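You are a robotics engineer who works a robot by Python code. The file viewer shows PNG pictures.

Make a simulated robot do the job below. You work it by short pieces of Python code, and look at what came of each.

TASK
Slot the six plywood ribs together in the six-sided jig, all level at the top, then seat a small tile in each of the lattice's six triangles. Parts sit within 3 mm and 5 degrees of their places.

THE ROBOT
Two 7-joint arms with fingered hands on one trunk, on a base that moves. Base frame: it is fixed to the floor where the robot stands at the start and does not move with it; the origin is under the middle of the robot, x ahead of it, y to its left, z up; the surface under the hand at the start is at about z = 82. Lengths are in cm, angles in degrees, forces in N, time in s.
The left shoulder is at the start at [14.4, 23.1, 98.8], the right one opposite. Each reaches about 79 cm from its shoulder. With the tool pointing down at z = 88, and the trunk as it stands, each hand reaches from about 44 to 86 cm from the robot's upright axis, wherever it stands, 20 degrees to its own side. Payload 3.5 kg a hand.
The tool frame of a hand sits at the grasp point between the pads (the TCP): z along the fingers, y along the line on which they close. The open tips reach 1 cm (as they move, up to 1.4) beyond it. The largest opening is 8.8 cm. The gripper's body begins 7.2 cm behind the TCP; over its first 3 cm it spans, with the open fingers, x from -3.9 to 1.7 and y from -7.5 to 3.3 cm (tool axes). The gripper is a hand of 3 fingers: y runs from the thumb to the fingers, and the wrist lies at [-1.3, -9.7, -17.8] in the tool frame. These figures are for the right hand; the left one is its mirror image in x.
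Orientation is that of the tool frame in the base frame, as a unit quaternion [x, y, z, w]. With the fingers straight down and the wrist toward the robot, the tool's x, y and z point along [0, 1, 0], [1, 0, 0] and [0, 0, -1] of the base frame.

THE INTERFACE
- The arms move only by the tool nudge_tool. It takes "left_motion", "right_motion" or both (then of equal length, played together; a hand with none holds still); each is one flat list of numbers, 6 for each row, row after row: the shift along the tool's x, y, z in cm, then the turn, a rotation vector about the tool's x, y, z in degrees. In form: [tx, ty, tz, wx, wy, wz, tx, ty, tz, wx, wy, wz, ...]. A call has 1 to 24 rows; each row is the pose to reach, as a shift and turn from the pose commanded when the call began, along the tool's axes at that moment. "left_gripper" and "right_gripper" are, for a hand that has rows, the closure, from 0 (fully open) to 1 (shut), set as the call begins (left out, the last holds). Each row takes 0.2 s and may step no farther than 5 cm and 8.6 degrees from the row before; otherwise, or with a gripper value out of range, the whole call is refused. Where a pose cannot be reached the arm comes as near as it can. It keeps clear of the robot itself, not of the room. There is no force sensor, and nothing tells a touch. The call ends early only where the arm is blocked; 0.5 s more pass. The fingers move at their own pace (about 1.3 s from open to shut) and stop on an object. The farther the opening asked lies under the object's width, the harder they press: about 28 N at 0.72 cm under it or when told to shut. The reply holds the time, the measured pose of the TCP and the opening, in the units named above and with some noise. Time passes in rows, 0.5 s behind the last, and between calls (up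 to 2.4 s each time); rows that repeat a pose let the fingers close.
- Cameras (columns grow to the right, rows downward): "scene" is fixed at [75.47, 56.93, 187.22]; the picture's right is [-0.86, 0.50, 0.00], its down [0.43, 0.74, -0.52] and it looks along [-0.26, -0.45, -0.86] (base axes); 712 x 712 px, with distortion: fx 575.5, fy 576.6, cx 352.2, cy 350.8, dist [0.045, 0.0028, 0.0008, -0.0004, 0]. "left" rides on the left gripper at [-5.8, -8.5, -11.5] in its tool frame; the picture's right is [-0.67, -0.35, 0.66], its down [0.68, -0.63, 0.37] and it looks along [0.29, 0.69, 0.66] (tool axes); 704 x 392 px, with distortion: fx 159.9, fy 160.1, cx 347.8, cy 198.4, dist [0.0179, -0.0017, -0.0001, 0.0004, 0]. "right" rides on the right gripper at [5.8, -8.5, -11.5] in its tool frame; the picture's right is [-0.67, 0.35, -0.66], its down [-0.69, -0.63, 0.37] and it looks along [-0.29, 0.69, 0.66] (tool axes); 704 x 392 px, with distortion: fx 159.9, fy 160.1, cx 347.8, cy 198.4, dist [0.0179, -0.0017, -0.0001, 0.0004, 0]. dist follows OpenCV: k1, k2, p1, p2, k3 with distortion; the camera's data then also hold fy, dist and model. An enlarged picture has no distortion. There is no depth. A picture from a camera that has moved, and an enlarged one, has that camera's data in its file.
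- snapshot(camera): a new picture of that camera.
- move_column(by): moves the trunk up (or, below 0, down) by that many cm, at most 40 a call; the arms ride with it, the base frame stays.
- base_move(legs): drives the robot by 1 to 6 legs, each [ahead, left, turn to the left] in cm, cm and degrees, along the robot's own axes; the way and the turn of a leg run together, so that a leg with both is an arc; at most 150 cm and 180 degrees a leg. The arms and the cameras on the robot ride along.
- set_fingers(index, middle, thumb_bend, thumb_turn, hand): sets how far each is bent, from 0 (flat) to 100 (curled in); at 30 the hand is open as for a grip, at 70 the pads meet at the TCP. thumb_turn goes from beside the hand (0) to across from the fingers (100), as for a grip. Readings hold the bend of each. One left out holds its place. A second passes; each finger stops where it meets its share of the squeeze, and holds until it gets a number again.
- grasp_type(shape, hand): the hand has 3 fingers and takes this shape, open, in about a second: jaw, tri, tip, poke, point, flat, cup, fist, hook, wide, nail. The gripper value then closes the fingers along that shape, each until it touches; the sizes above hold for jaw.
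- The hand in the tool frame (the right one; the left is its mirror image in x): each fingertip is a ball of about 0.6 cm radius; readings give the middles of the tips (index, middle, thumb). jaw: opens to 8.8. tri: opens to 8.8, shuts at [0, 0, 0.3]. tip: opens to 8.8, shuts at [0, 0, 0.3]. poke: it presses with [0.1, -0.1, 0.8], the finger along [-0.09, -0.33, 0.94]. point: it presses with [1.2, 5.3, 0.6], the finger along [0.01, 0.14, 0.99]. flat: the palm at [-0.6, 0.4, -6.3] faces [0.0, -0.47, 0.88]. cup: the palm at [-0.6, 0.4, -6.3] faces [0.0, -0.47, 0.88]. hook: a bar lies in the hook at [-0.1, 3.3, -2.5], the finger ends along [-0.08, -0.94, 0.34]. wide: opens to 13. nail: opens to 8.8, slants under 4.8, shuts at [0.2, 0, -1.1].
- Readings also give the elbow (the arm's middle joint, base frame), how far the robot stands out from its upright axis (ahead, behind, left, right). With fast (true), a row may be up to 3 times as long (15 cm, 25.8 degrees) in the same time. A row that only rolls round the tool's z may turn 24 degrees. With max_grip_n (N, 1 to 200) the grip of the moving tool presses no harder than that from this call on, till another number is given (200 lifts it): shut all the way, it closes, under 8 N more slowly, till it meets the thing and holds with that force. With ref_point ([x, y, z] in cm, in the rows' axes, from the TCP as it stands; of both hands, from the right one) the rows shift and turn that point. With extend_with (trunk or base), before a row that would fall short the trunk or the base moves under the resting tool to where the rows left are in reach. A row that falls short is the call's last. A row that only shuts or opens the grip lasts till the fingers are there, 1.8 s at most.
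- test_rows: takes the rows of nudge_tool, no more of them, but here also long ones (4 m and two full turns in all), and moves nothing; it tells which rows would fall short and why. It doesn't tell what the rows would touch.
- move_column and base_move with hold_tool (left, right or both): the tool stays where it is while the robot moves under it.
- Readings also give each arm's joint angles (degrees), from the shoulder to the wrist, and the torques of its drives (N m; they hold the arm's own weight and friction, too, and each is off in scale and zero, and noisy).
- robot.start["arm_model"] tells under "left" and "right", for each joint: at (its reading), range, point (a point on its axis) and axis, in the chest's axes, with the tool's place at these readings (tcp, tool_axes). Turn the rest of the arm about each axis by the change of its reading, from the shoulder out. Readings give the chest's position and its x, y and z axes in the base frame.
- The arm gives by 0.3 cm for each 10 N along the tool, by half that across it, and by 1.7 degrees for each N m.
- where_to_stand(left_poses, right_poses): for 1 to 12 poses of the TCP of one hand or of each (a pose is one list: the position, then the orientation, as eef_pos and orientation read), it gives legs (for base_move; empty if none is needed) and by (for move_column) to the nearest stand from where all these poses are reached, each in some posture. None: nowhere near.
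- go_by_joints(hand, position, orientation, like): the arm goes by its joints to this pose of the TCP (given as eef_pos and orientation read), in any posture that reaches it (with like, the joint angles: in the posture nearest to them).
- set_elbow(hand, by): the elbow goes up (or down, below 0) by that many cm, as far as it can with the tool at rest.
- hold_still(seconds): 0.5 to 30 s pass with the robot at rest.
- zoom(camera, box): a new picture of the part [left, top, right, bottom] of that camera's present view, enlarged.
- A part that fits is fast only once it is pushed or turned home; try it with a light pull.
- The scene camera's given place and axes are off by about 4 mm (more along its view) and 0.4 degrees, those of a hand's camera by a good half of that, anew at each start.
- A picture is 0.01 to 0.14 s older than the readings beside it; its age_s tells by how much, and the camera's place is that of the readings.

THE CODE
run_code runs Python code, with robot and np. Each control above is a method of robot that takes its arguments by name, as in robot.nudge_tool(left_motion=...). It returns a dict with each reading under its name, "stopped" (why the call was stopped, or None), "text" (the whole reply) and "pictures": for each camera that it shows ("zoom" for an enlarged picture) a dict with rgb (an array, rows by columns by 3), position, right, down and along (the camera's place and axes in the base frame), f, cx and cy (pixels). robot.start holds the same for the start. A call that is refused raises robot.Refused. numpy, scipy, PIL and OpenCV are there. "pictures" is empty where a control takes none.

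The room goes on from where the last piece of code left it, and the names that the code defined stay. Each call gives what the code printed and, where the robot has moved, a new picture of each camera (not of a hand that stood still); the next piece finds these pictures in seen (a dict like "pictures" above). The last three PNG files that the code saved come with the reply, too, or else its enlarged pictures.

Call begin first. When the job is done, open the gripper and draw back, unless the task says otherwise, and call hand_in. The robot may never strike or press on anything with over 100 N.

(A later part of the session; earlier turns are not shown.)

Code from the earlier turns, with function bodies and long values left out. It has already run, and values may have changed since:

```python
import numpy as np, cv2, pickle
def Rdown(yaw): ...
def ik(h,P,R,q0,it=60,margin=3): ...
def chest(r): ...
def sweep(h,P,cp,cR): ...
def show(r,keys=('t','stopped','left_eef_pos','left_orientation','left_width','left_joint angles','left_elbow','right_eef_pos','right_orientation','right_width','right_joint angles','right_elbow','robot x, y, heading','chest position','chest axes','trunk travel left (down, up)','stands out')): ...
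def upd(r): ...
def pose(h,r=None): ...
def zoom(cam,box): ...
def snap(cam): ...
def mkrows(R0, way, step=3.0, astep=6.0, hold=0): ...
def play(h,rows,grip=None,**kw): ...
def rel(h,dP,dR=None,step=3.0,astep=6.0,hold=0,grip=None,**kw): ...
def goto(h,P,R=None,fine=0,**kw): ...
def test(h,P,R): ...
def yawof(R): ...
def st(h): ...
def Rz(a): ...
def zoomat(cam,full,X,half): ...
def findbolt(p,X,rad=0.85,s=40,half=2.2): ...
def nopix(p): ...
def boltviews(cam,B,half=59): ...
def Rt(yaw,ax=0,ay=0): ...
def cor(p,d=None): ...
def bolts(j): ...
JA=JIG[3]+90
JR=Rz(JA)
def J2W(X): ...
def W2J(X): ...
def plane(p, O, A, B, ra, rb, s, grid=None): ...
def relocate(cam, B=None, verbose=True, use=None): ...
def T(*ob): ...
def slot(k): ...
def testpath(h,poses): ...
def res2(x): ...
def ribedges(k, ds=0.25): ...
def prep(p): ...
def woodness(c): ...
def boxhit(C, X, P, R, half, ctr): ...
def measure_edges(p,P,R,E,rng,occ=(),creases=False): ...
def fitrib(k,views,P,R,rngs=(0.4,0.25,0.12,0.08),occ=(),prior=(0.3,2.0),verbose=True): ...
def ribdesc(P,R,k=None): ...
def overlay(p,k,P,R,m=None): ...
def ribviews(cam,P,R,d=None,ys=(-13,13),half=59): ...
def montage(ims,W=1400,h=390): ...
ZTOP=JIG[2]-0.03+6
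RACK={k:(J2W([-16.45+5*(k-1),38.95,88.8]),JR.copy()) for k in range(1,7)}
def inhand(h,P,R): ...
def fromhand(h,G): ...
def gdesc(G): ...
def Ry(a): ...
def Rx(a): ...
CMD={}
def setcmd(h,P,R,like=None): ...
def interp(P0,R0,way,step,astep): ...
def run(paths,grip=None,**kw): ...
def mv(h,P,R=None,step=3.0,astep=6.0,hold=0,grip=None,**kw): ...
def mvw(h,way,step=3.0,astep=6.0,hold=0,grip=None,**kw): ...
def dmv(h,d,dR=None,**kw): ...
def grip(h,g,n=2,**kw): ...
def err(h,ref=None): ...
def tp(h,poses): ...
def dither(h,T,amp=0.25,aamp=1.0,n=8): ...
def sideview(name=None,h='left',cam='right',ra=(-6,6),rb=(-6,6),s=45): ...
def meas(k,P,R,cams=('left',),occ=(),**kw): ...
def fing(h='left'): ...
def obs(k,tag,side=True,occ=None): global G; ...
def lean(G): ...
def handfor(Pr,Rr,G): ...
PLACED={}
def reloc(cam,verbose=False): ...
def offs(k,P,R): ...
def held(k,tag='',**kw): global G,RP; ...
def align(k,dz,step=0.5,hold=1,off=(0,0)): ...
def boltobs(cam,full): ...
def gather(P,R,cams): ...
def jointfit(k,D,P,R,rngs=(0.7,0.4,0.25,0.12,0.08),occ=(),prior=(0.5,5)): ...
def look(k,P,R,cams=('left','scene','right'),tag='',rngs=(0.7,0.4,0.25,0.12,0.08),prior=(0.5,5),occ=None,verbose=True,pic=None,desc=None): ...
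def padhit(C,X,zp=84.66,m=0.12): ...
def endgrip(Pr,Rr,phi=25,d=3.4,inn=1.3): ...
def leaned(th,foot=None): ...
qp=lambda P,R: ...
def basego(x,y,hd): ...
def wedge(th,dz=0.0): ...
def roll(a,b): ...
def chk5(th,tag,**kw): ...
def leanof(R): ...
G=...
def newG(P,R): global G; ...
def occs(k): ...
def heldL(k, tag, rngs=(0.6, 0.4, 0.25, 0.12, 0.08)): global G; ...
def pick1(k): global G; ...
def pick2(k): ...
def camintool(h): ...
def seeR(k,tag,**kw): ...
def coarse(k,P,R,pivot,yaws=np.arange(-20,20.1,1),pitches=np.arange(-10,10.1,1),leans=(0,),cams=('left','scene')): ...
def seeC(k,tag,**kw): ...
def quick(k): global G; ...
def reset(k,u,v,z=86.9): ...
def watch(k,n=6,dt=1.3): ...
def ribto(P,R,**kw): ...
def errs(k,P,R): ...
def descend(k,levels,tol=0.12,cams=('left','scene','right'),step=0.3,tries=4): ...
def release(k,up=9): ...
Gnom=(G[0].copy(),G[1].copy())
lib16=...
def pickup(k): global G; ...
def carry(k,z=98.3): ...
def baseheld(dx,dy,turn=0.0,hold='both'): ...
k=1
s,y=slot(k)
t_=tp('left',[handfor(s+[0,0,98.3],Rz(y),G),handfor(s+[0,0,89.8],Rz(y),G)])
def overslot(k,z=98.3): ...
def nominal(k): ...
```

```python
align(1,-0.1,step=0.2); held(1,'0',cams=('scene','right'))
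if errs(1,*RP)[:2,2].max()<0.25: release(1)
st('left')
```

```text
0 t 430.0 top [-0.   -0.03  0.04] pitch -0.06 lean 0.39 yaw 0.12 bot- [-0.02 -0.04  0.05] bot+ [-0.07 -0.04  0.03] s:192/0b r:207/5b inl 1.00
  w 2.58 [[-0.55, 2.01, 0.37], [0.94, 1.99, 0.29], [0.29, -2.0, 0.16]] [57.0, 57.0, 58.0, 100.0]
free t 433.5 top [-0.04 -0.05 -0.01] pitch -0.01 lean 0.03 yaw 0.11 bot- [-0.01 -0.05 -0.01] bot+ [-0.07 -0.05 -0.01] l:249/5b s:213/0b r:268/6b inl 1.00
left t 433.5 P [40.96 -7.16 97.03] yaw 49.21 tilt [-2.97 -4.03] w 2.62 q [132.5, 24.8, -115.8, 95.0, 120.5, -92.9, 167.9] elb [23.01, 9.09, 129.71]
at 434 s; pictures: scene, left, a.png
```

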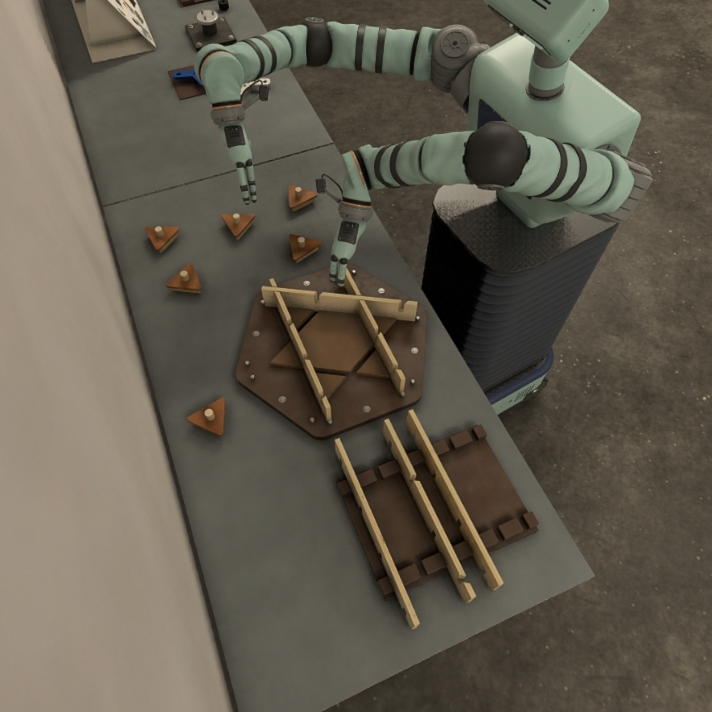

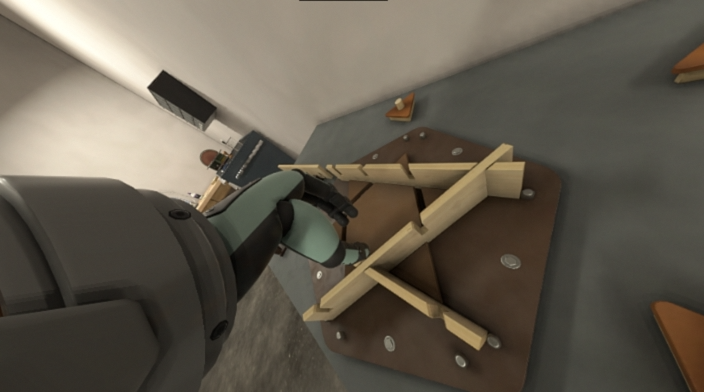

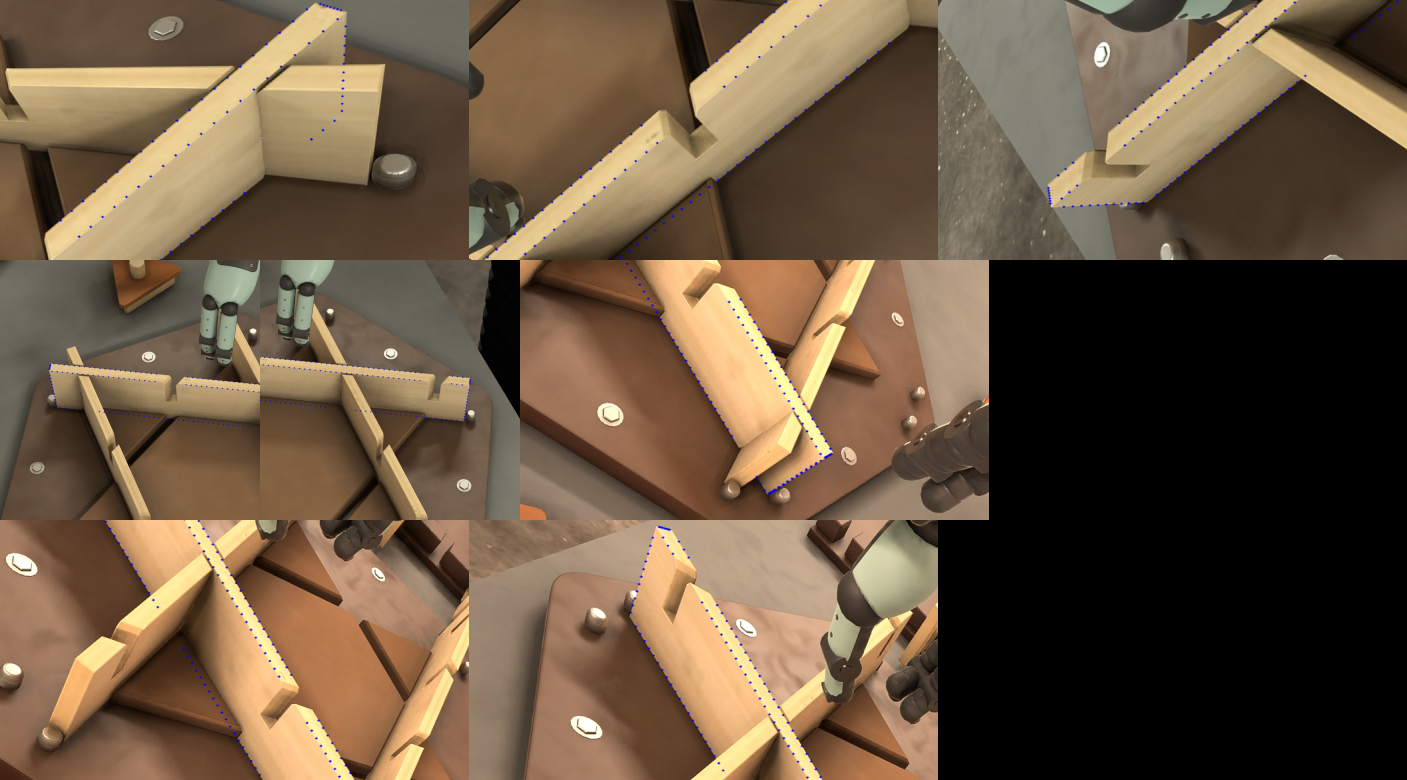

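```python
way=[(CMD['left'][0]+[0,0,5],CMD['left'][1]),(np.array([46,16,104.]),Rt(-8))]; t_=tp('left',way); print(t_)
assert t_.startswith('every'); mvw('left',way)
baseheld(7,17,0,hold='right'); baseheld(0,0,-8,hold='both'); st('left'); st('right')
setcmd('left',[50,32,104],Rt(JA),like=[95,80,-75,95,105,-70,45]); setcmd('right',[48,-32,104],Rt(72)); st('left')
def fullpath(k,Gs):
    c=RACK[k][0]; s,y=slot(k); s=s+[0,0,98.3]; c2=np.r_[c[:2],98.3]
    return tp('left',[(c+[0,0,8],Rt(JA)),(c+[0,0,-2],Rt(JA)),handfor(c2,JR,Gs),handfor((c2+s)/2,Rz((y+JA)/2),Gs),handfor(s,Rz(y),Gs),handfor(s-[0,0,8.5],Rz(y),Gs)])
for k in (4,3,6): print(k,fullpath(k,Gnom),'|',fullpath(k,G))
```

```text
every row is in reach
None [-3.94, 7.6, -0.1]
None [-3.28, 7.55, -8.2]
left t 446.1 P [ 53.06  32.88 104.01] yaw -8.19 tilt [ 0.23 -0.26] w 2.62 q [115.3, 95.1, -100.8, 113.2, 99.6, -64.4, 64.9] elb [21.38, 54.29, 124.96]
right t 446.1 P [ 48.05 -32.13 104.07] yaw 71.58 tilt [-0.13 -0.09] w 8.78 q [79.8, 70.4, -49.2, 67.8, -93.9, 105.3, 85.2] elb [17.92, -41.92, 115.35]
left t 448.3 P [ 49.89  32.03 103.95] yaw -7.70 tilt [0.25 0.06] w 2.62 q [74.5, 95.7, -50.8, 120.3, 101.0, -80.7, 73.6] elb [21.27, 56.35, 119.75]
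4 every row is in reach | every row is in reach
3 every row is in reach | every row is in reach
6 every row is in reach | every row is in reach
at 448 s; pictures: scene, left
```

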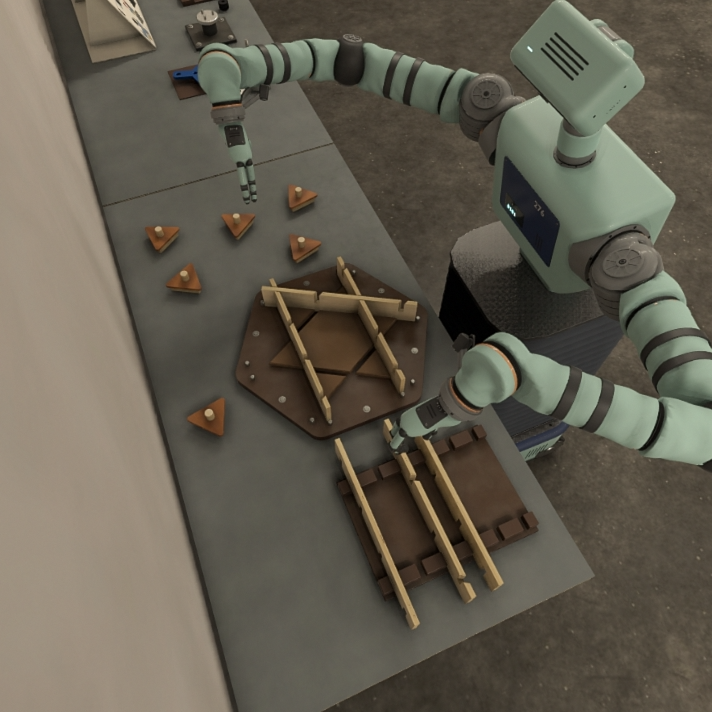

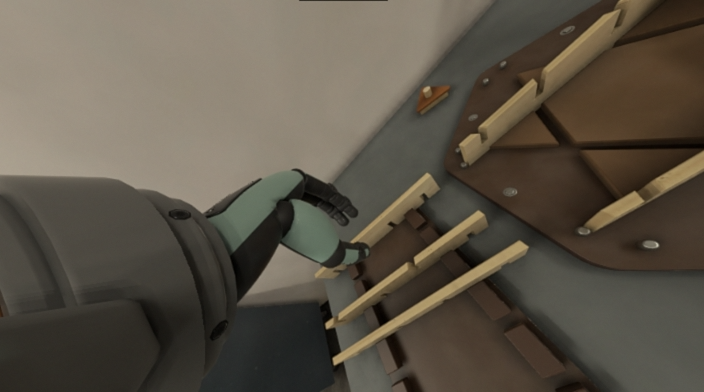

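```python
lib16=lib16.replace("-0.2*U","-0.3*U"); exec(lib16); open('lib16.py','w').write(lib16)
pickup(4)
```

```text
rack t 449.6 J [-1.493 39.018 88.898] yawJ -0.03 pitch -0.03 lean 0.00 l:276/2b s:229/0b r:708/6b inl 1.00
closed t 455.2 J [-1.354 38.988 88.833] yawJ 0.16 pitch -0.28 lean 1.38 s:199/0b r:355/6b inl 1.00
    in hand [-0.028  0.439 -1.933] rot [ 1.377 -0.282 -0.168]
  w 0.28 [[-0.52, 1.12, 0.38], [0.87, 1.06, 0.26], [0.05, -0.61, 0.27]] [64.0, 65.0, 70.0, 100.0]
up.8 t 456.3 J [-1.367 38.938 89.548] yawJ 0.53 pitch 0.43 lean 1.34 s:206/0b r:366/6b inl 1.00
    in hand [-0.078  0.426 -1.848] rot [ 1.343  0.422 -0.522]
  w 0.36 [[-0.47, 1.2, 0.43], [0.87, 1.06, 0.26], [0.04, -0.63, 0.26]] [64.0, 65.0, 70.0, 100.0]
clear (4.5,1.5) t 459.5 J [-1.447 38.911 91.25 ] yawJ 5.14 pitch 1.14 lean -0.38 l:205/1b s:216/0b r:496/6b inl 1.00
    in hand [-0.185  0.473 -1.896] rot [ 1.001  1.64  -5.65 ]
  w 0.33 [[-0.47, 1.2, 0.43], [0.87, 1.06, 0.26], [-0.03, -0.64, 0.32]] [64.0, 65.0, 70.0, 100.0]
wait t 462.5 J [-1.448 38.916 91.238] yawJ 5.16 pitch 1.15 lean -0.36 s:225/0b r:505/6b inl 1.00
    in hand [-0.18   0.472 -1.885] rot [ 1.022  1.647 -5.667]
  w 0.33 [[-0.47, 1.2, 0.43], [0.87, 1.06, 0.26], [-0.03, -0.64, 0.32]] [64.0, 65.0, 70.0, 100.0]
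at 463 s; pictures: scene, left, a.png
```

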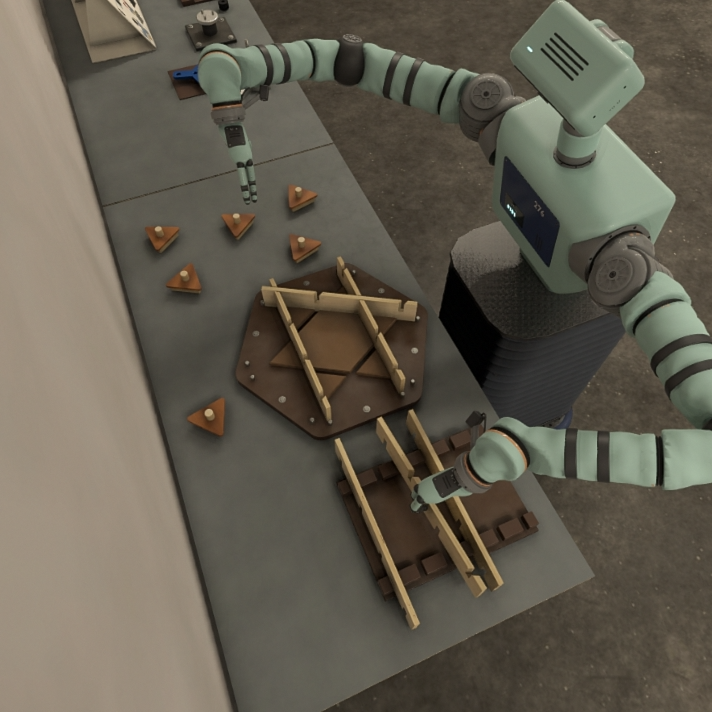

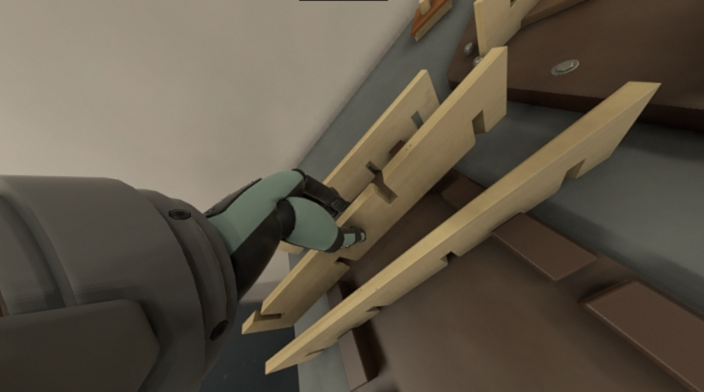

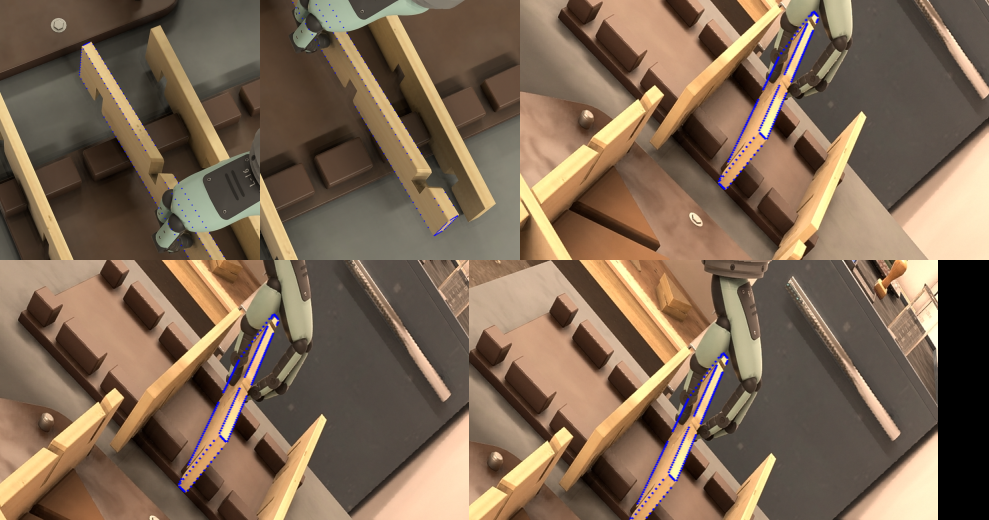

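```python
def carry(k,z=98.3):
    c=np.r_[RACK[k][0][:2],z]; s,y=slot(k); s=s+[0,0,z]
    t_=tp('left',[handfor(c,JR,G),handfor((c+s)/2,Rz((y+JA)/2),G),handfor(s,Rz(y),G),handfor(s-[0,0,z-89.8],Rz(y),G)]); print(t_)
    assert t_.startswith('every')
    ribto(np.r_[c[:2],91.5],JR,astep=1.5,hold=0); ribto(c,JR,step=0.6,hold=0)
    overslot(k,z)
carry(4)
```

```text
every row is in reach
left t 478.3 P [51.33  5.66 96.41] yaw -133.42 tilt [-1.15 -1.64] w 0.33 q [87.7, 33.0, -56.4, 56.5, 154.1, -116.8, -42.4] elb [37.66, 30.65, 111.01]
(np.float64(9.194188075033514), np.float64(1.5), np.float64(0.0))
over t 478.3 top [-0.19 -0.1   8.44] pitch 1.40 lean 0.32 yaw 1.49 bot- [0.13 0.06 8.11] bot+ [-0.58  0.04  8.77] l:192/2b s:89/0b r:341/6b inl 1.00
in hand [-0.293  0.291 -1.81 ] rot [ 1.394  3.044 -7.153]
  w 0.33 [[-0.47, 1.2, 0.43], [0.78, 0.98, 0.4], [-0.03, -0.64, 0.32]] [64.0, 66.0, 70.0, 100.0]
at 478 s; pictures: scene, left, a.png
```

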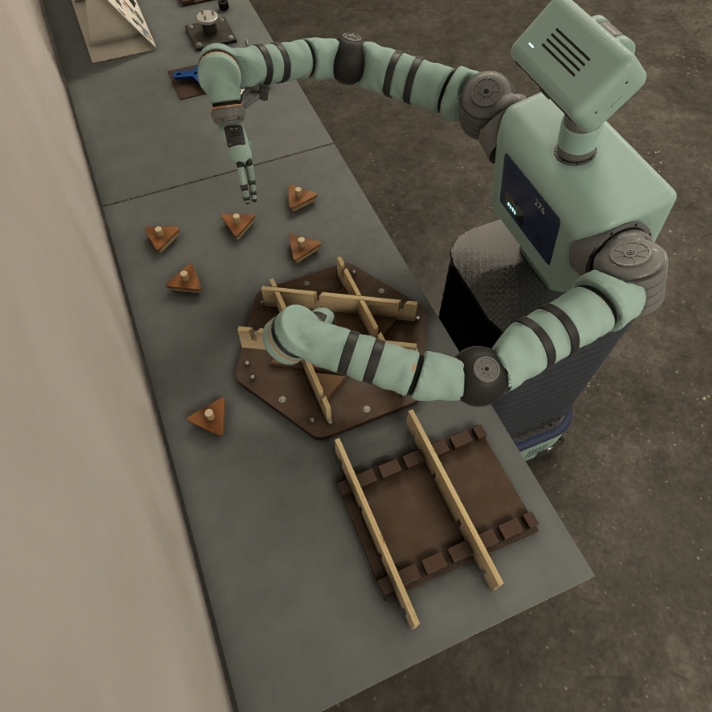

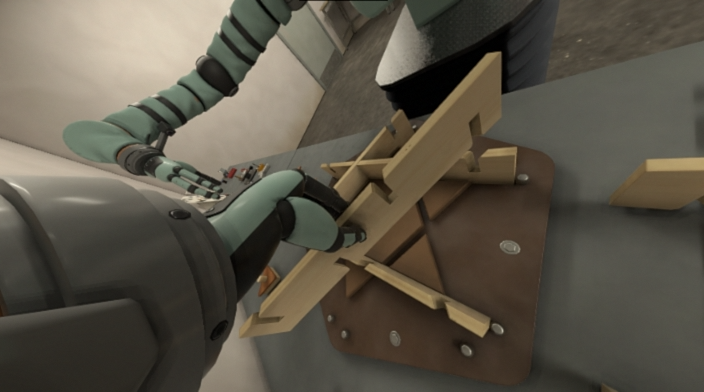

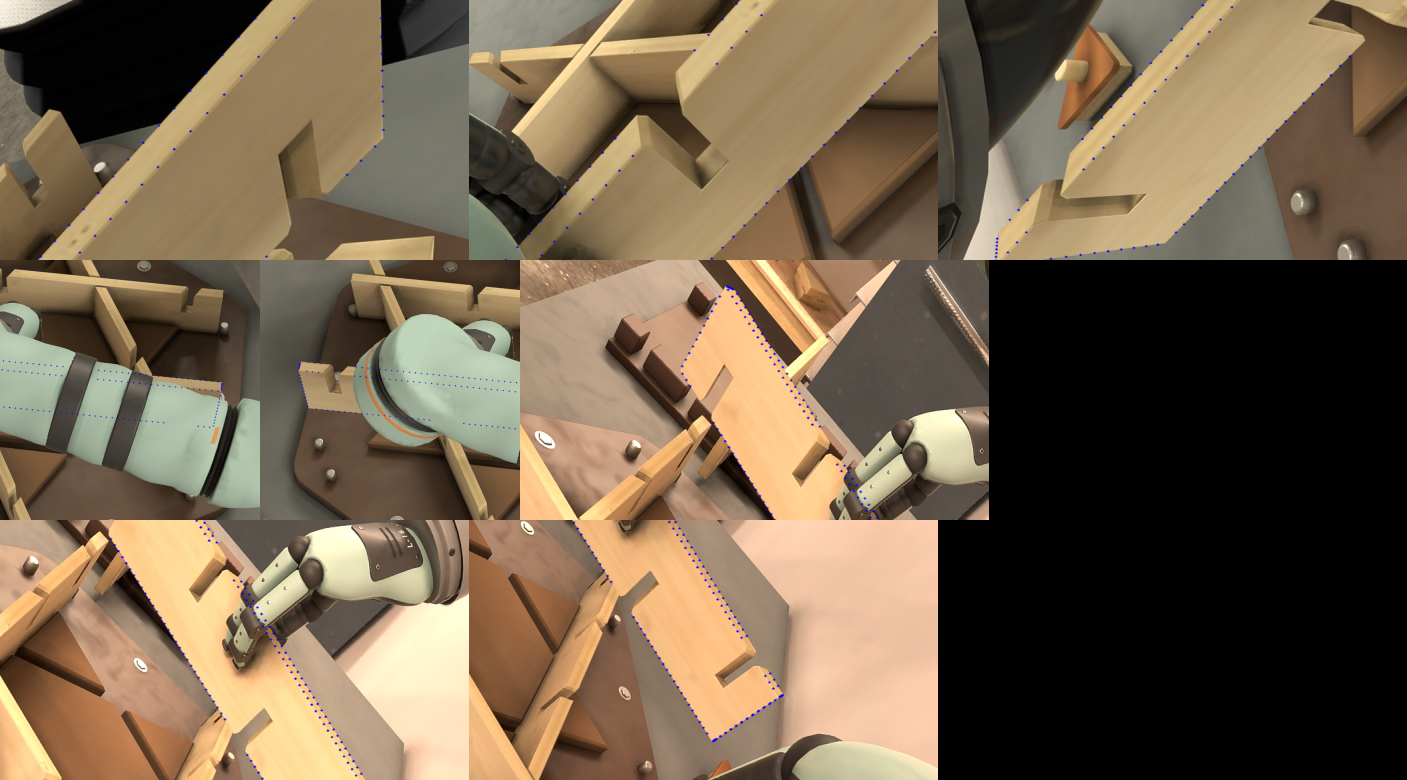

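```python
ok=descend(4,[7.0,6.3,5.5,4.3,3.4],tol=0.14)
held(4,'chk',pic='a.png'); print(gdesc(G)); st('left')
```

```text
7.00 t 479.6 top [ 0.03 -0.07  7.04] pitch 0.42 lean 0.32 yaw 0.27 bot- [ 0.06 -0.03  6.94] bot+ [-0.06 -0.03  7.14] l:214/2b s:76/0b r:329/6b inl 1.00
6.30 t 480.6 top [-0.05 -0.05  6.31] pitch -0.12 lean -0.16 yaw -0.07 bot- [-0.04 -0.06  6.34] bot+ [-0.01 -0.06  6.28] l:210/2b s:72/0b r:335/6b inl 1.00
5.50 t 481.5 top [ 0.02 -0.01  5.57] pitch -0.30 lean -0.17 yaw -0.09 bot- [ 0.02 -0.04  5.64] bot+ [ 0.06 -0.04  5.5 ] l:215/2b s:72/0b r:325/5b inl 1.00
4.30 t 482.8 top [0.05 0.07 4.21] pitch -0.01 lean 0.42 yaw 0.02 bot- [0.01 0.07 4.21] bot+ [-0.    0.07  4.2 ] l:205/2b s:67/0b r:318/4b inl 1.00
3.40 t 483.8 top [-0.04  0.03  3.32] pitch -0.17 lean -0.08 yaw 0.04 bot- [-0.02  0.01  3.36] bot+ [-0.04  0.01  3.28] l:197/2b s:65/0b r:289/4b inl 1.00
chk t 483.8 top [-0.04  0.03  3.32] pitch -0.17 lean -0.07 yaw 0.05 bot- [-0.02  0.01  3.36] bot+ [-0.05  0.01  3.28] l:204/2b s:65/0b r:289/4b inl 1.00
in hand [-0.318  0.305 -1.751] rot [ 1.717  2.854 -7.342]
left t 483.8 P [51.29  5.46 91.21] yaw -135.03 tilt [-1.74 -3.  ] w 0.33 q [83.2, 28.3, -54.2, 51.4, 149.5, -118.0, -46.6] elb [37.25, 29.18, 107.91]
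at 484 s; pictures: scene, left, a.png
```

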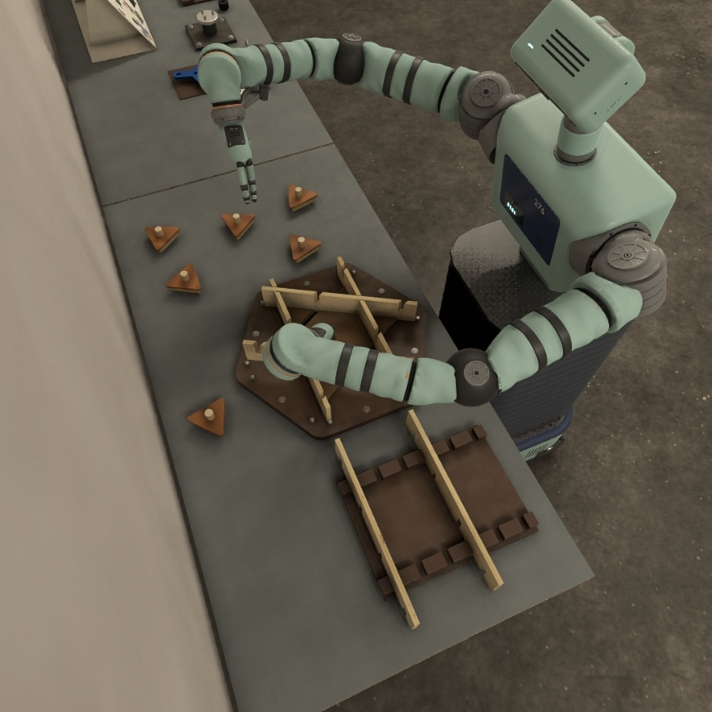

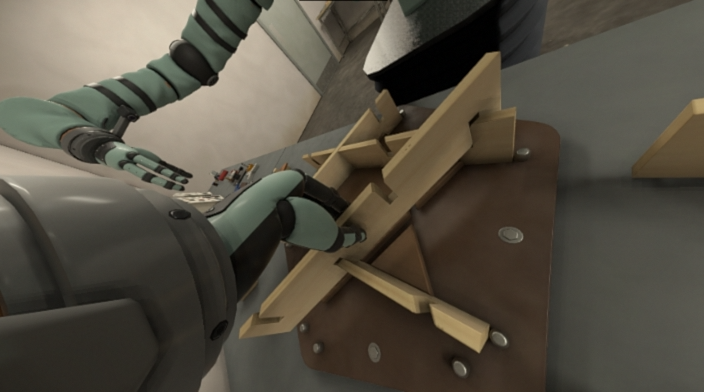

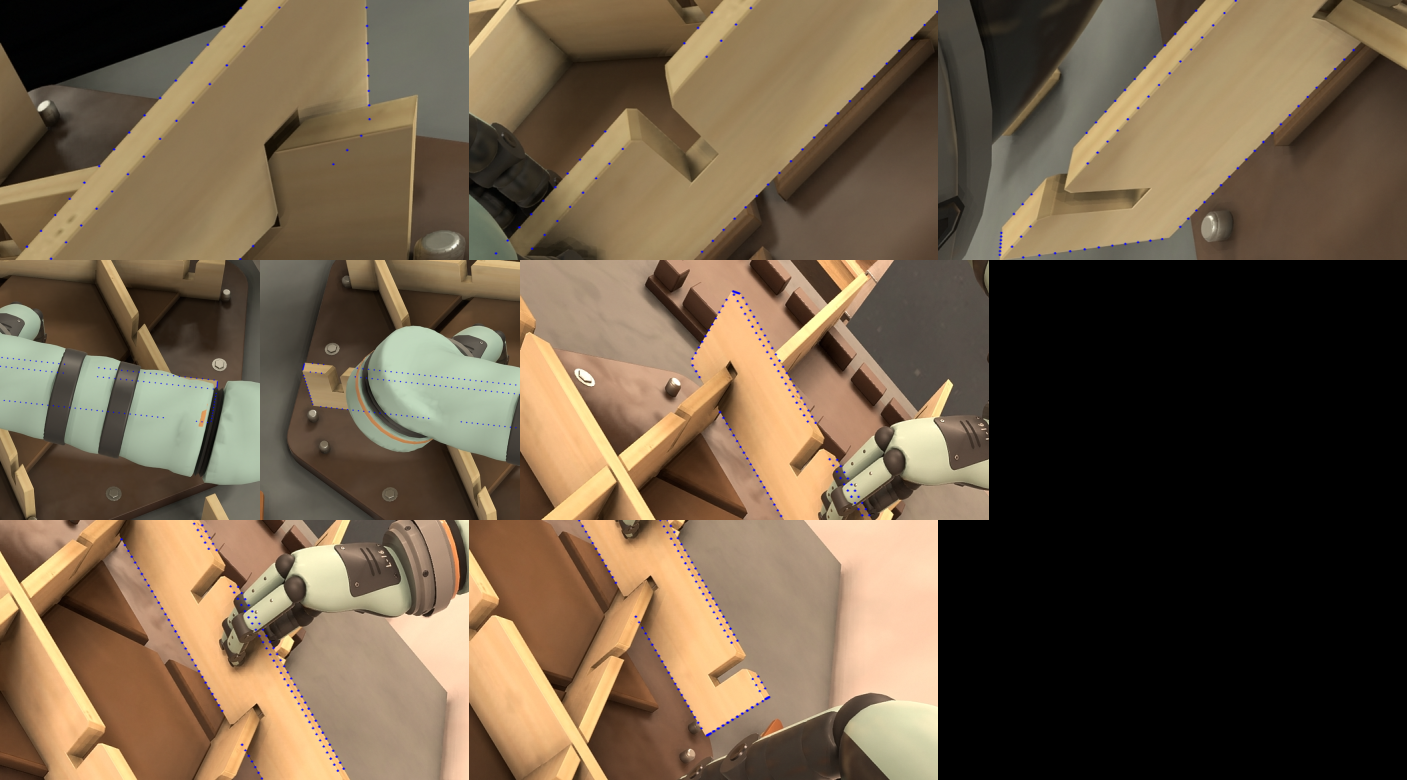

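```python
def finish(k,levels=(2.6,1.5,0.6),cams=('left','scene','right')):
    ok=descend(k,levels,tol=0.16,cams=cams)
    if ok:
        align(k,-0.1,step=0.2); held(k,'0',cams=cams,pic='a.png')
        if errs(k,*RP)[:2,2].max()<0.25: release(k)
    else: held(k,'chk',pic='a.png')
    st('left')
finish(4)
```

```text
2.60 t 484.7 top [ 0.04 -0.08  2.69] pitch -0.11 lean 0.57 yaw -0.10 bot- [-0.05 -0.09  2.72] bot+ [-0.   -0.09  2.67] l:203/2b s:66/0b r:292/4b inl 1.00
1.50 t 485.8 top [-0.01  0.02  1.42] pitch 0.07 lean -0.29 yaw 0.12 bot- [0.05 0.03 1.41] bot+ [-0.01  0.03  1.44] l:188/2b s:55/0b r:304/4b inl 1.00
0.60 t 486.7 top [-0.    0.    0.63] pitch 0.30 lean -0.40 yaw 0.10 bot- [0.06 0.04 0.56] bot+ [0.01 0.03 0.7 ] l:182/2b s:53/0b r:188/4b inl 1.00
0 t 487.8 top [ 0.06  0.06 -0.02] pitch -0.00 lean 0.11 yaw 0.07 bot- [ 0.07  0.06 -0.02] bot+ [ 0.04  0.06 -0.02] l:174/3b s:49/0b r:180/4b inl 1.00
  w 2.57 [[-0.5, 2.03, 0.23], [0.94, 1.96, 0.35], [0.2, -1.95, 0.24]] [58.0, 58.0, 58.0, 100.0]
free t 491.4 top [ 0.04  0.05 -0.02] pitch 0.01 lean -0.02 yaw 0.04 bot- [ 0.05  0.05 -0.02] bot+ [ 0.03  0.05 -0.02] l:237/4b s:99/0b r:205/4b inl 1.00
left t 491.4 P [51.19  5.36 96.99] yaw -135.02 tilt [-1.83 -3.21] w 2.64 q [88.2, 30.3, -53.6, 52.4, 156.1, -123.4, -39.5] elb [37.73, 29.03, 111.03]
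at 491 s; pictures: scene, left, a.png
```

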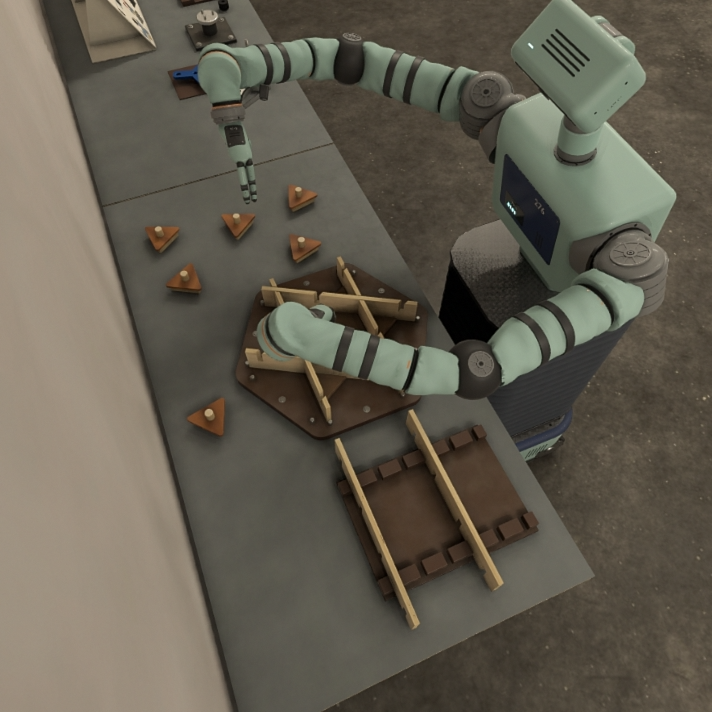

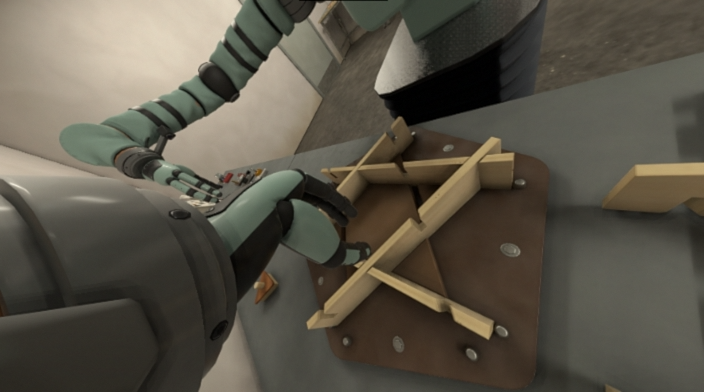

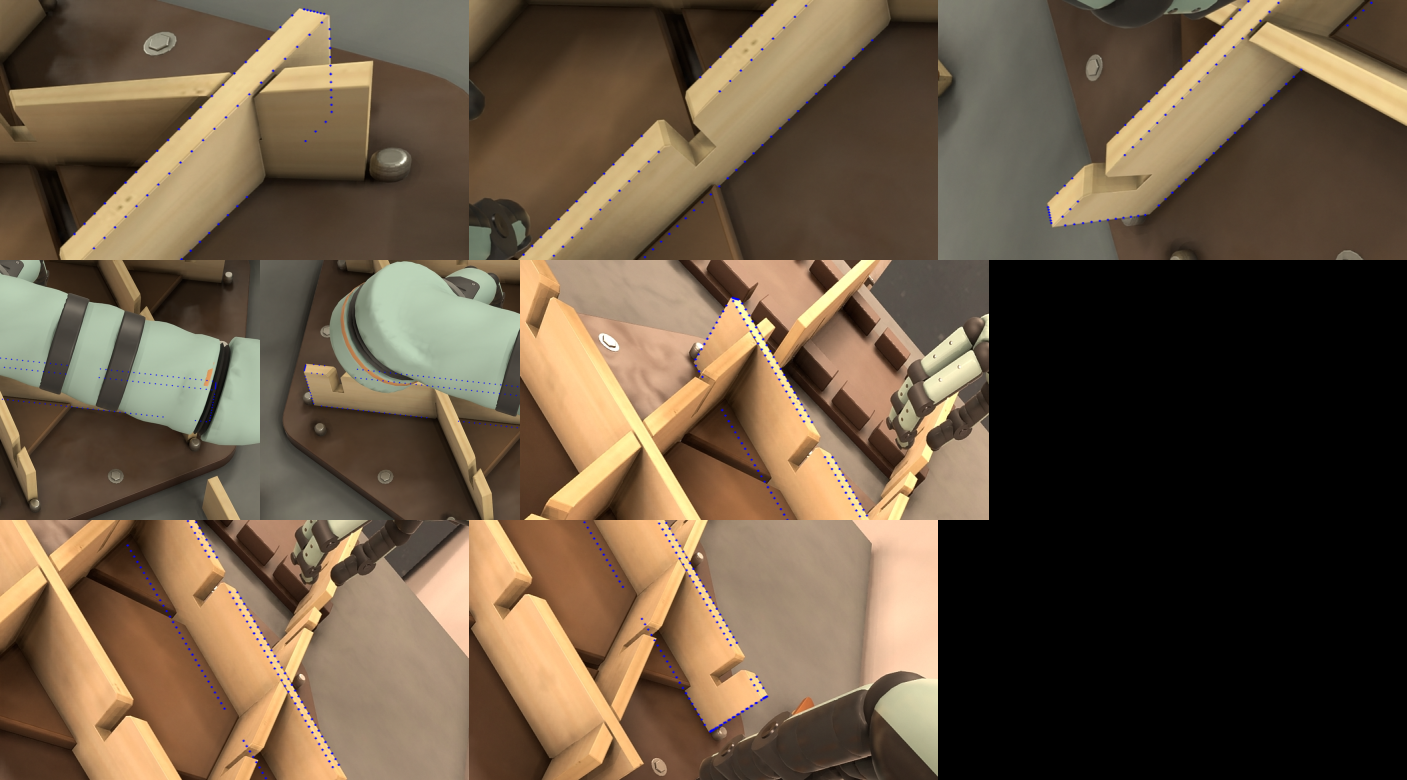

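```python
lib16=lib16.replace("def pickup(k):","def pickup(k,depth=2.0):").replace("c+[0,0,-2.0]","c+[0,0,-depth]").replace("abs(G[0][2]+2)","abs(G[0][2]+depth)"); exec(lib16); open('lib16.py','w').write(lib16)
way=[(CMD['left'][0]+[0,0,3],CMD['left'][1]),(np.array([52,22,101.]),Rt(-70)),(RACK[6][0]+[0,0,10],Rt(JA))]; t_=tp('left',way); print(t_)
assert t_.startswith('every'); mvw('left',way); st('left')
pickup(6,depth=1.6)
```

```text
every row is in reach
left t 497.2 P [59.84 36.72 98.92] yaw -7.87 tilt [-0.1  -0.24] w 2.64 q [66.7, 83.3, -48.7, 95.3, 94.6, -72.5, 53.0] elb [25.4, 54.06, 114.84]
rack t 498.0 J [ 8.433 38.982 88.864] yawJ -0.00 pitch 0.02 lean -0.05 l:229/1b s:194/0b r:617/4b inl 1.00
closed t 503.0 J [ 8.547 39.009 88.829] yawJ 0.20 pitch 0.06 lean 1.04 s:184/0b r:533/4b inl 1.00
    in hand [ 0.026  0.411 -1.529] rot [ 1.044  0.061 -0.197]
  w 0.31 [[-0.51, 1.23, 0.4], [0.9, 1.31, 0.32], [-0.09, -0.43, 0.23]] [64.0, 65.0, 71.0, 100.0]
up.8 t 504.2 J [ 8.567 39.031 89.478] yawJ 0.18 pitch 0.91 lean 1.27 s:182/0b r:535/4b inl 1.00
    in hand [ 0.048  0.432 -1.378] rot [ 1.27   0.91  -0.167]
  w 0.3 [[-0.51, 1.23, 0.4], [0.9, 1.31, 0.32], [-0.09, -0.43, 0.23]] [64.0, 65.0, 71.0, 100.0]
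clear (1.5,1.5) t 507.4 J [ 8.467 38.992 91.207] yawJ 1.61 pitch 1.14 lean 0.57 l:204/0b s:207/0b r:604/4b inl 1.00
    in hand [ 0.059  0.466 -1.385] rot [ 1.85   2.061 -1.762]
  w 0.3 [[-0.51, 1.23, 0.4], [0.9, 1.31, 0.32], [-0.09, -0.43, 0.23]] [64.0, 65.0, 71.0, 100.0]
wait t 510.4 J [ 8.467 38.994 91.196] yawJ 1.61 pitch 1.10 lean 0.61 s:204/0b r:614/4b inl 1.00
    in hand [ 0.061  0.466 -1.374] rot [ 1.883  2.021 -1.768]
  w 0.3 [[-0.51, 1.23, 0.4], [0.9, 1.31, 0.32], [-0.09, -0.43, 0.23]] [64.0, 65.0, 71.0, 100.0]
at 510 s; pictures: scene, left, a.png
```

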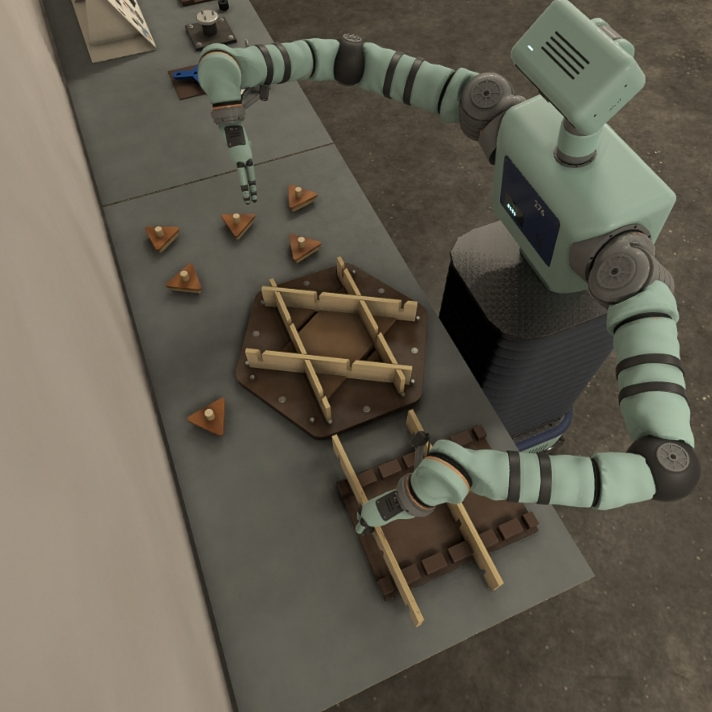

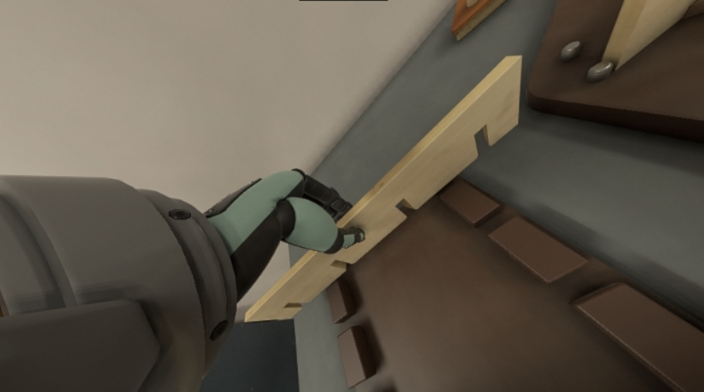

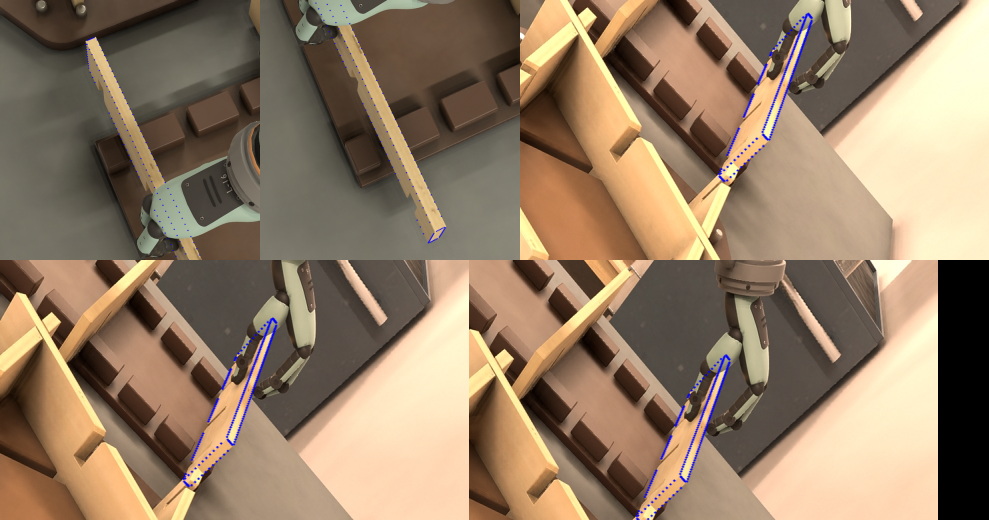

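```python
carry(6)
```

```text
every row is in reach
left t 523.0 P [48.72 -7.83 96.67] yaw -69.57 tilt [-1.7  -2.17] w 0.3 q [85.7, 29.8, -56.8, 84.8, 96.1, -74.5, 29.6] elb [37.45, 29.26, 109.04]
(np.float64(15.336683810998128), np.float64(1.5), np.float64(0.0))
over t 523.0 top [-0.   -0.14  8.47] pitch 0.53 lean 0.90 yaw 1.05 bot- [ 0.15 -0.08  8.35] bot+ [-0.35 -0.09  8.6 ] l:206/2b s:221/0b r:445/4b inl 1.00
in hand [-0.079  0.464 -1.331] rot [ 2.777  2.555 -2.823]
  w 0.3 [[-0.51, 1.23, 0.4], [0.88, 1.1, 0.31], [-0.09, -0.43, 0.23]] [64.0, 65.0, 71.0, 100.0]
at 523 s; pictures: scene, left, a.png
```

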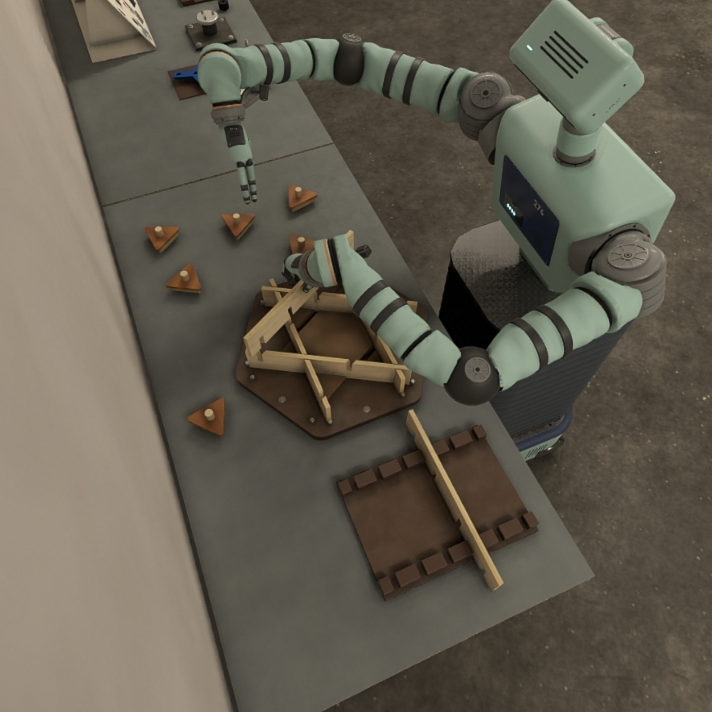

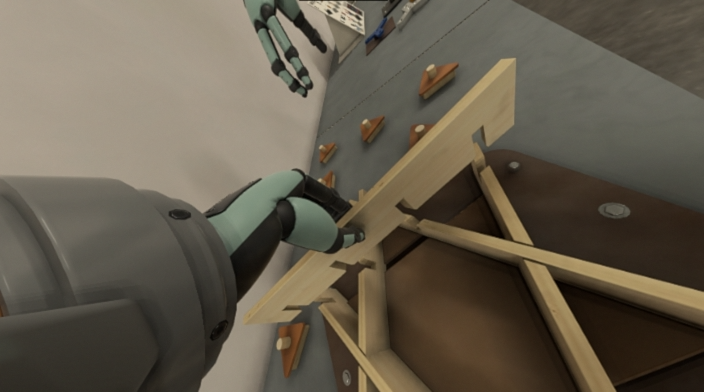

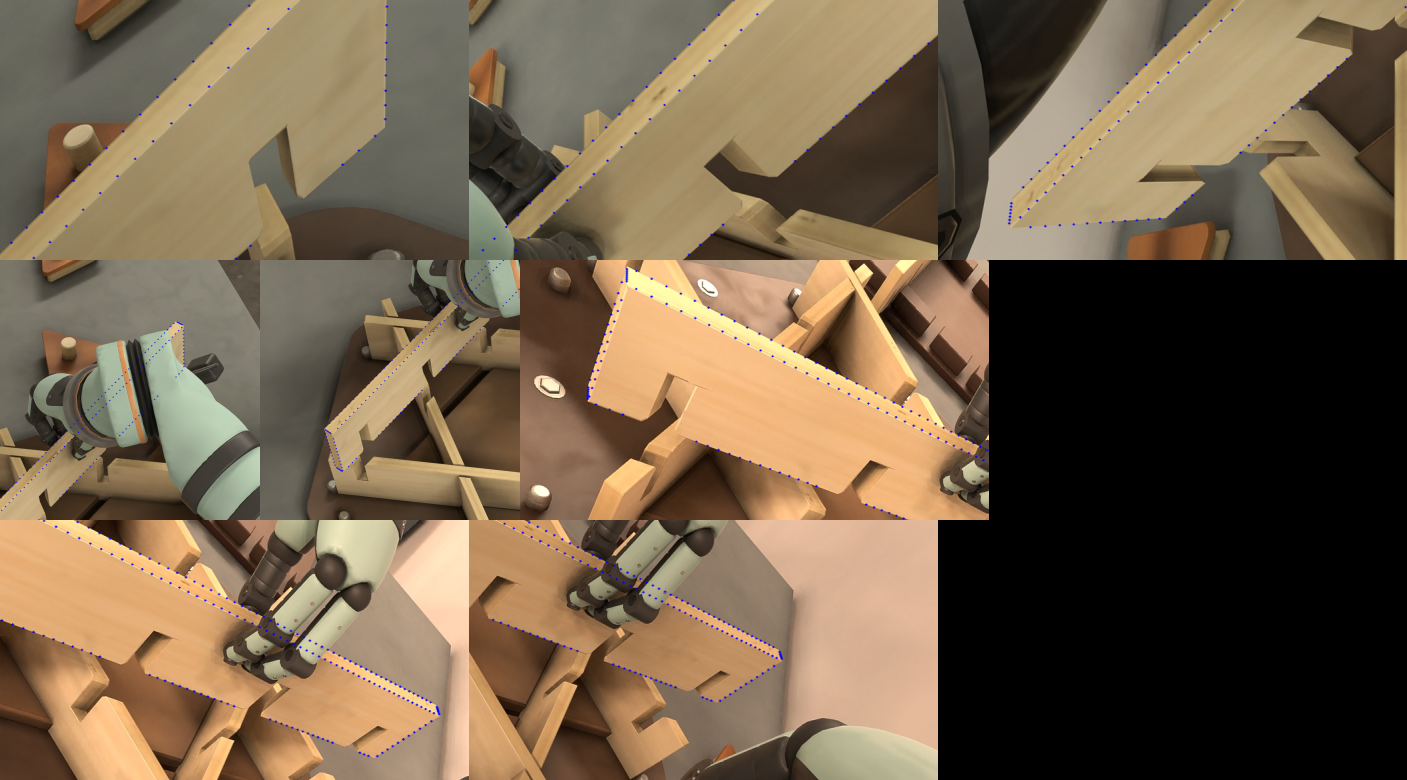

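```python
ok=descend(6,[7.0,6.3,5.5,4.3,3.4],tol=0.13)
held(6,'chk',pic='a.png'); print(gdesc(G)); st('left')
```

```text
7.00 t 524.4 top [-0.07  0.04  7.08] pitch 0.15 lean 0.07 yaw 0.12 bot- [-0.05  0.05  7.05] bot+ [-0.11  0.05  7.11] l:207/2b s:234/0b r:466/4b inl 1.00
6.30 t 525.3 top [0.06 0.03 6.38] pitch 0.04 lean 0.12 yaw 0.11 bot- [0.07 0.04 6.37] bot+ [0.02 0.04 6.39] l:212/1b s:232/0b r:473/4b inl 1.00
5.50 t 526.2 top [-0.14 -0.04  5.54] pitch 0.09 lean -0.91 yaw 0.06 bot- [-0.03 -0.03  5.52] bot+ [-0.06 -0.03  5.56] l:210/1b s:226/0b r:480/4b inl 1.00
4.30 t 527.6 top [0.07 0.03 4.26] pitch 0.33 lean 0.33 yaw -0.06 bot- [0.02 0.07 4.19] bot+ [0.05 0.07 4.34] l:202/1b s:222/0b r:426/4b inl 1.00
3.40 t 528.4 top [ 0.05 -0.1   3.36] pitch 0.46 lean 0.23 yaw -0.02 bot- [ 0.02 -0.05  3.25] bot+ [ 0.04 -0.05  3.47] l:189/1b s:235/0b r:426/3b inl 1.00
chk t 528.4 top [ 0.06 -0.1   3.36] pitch 0.47 lean 0.23 yaw -0.03 bot- [ 0.02 -0.05  3.25] bot+ [ 0.04 -0.05  3.47] l:185/1b s:236/0b r:408/3b inl 1.00
in hand [-0.115  0.451 -1.455] rot [ 2.641  3.636 -3.006]
left t 528.4 P [48.82 -7.72 91.64] yaw -70.93 tilt [-2.6  -3.22] w 0.3 q [79.7, 28.0, -57.5, 83.0, 92.2, -69.4, 23.4] elb [36.69, 29.85, 105.53]
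at 528 s; pictures: scene, left, a.png
```

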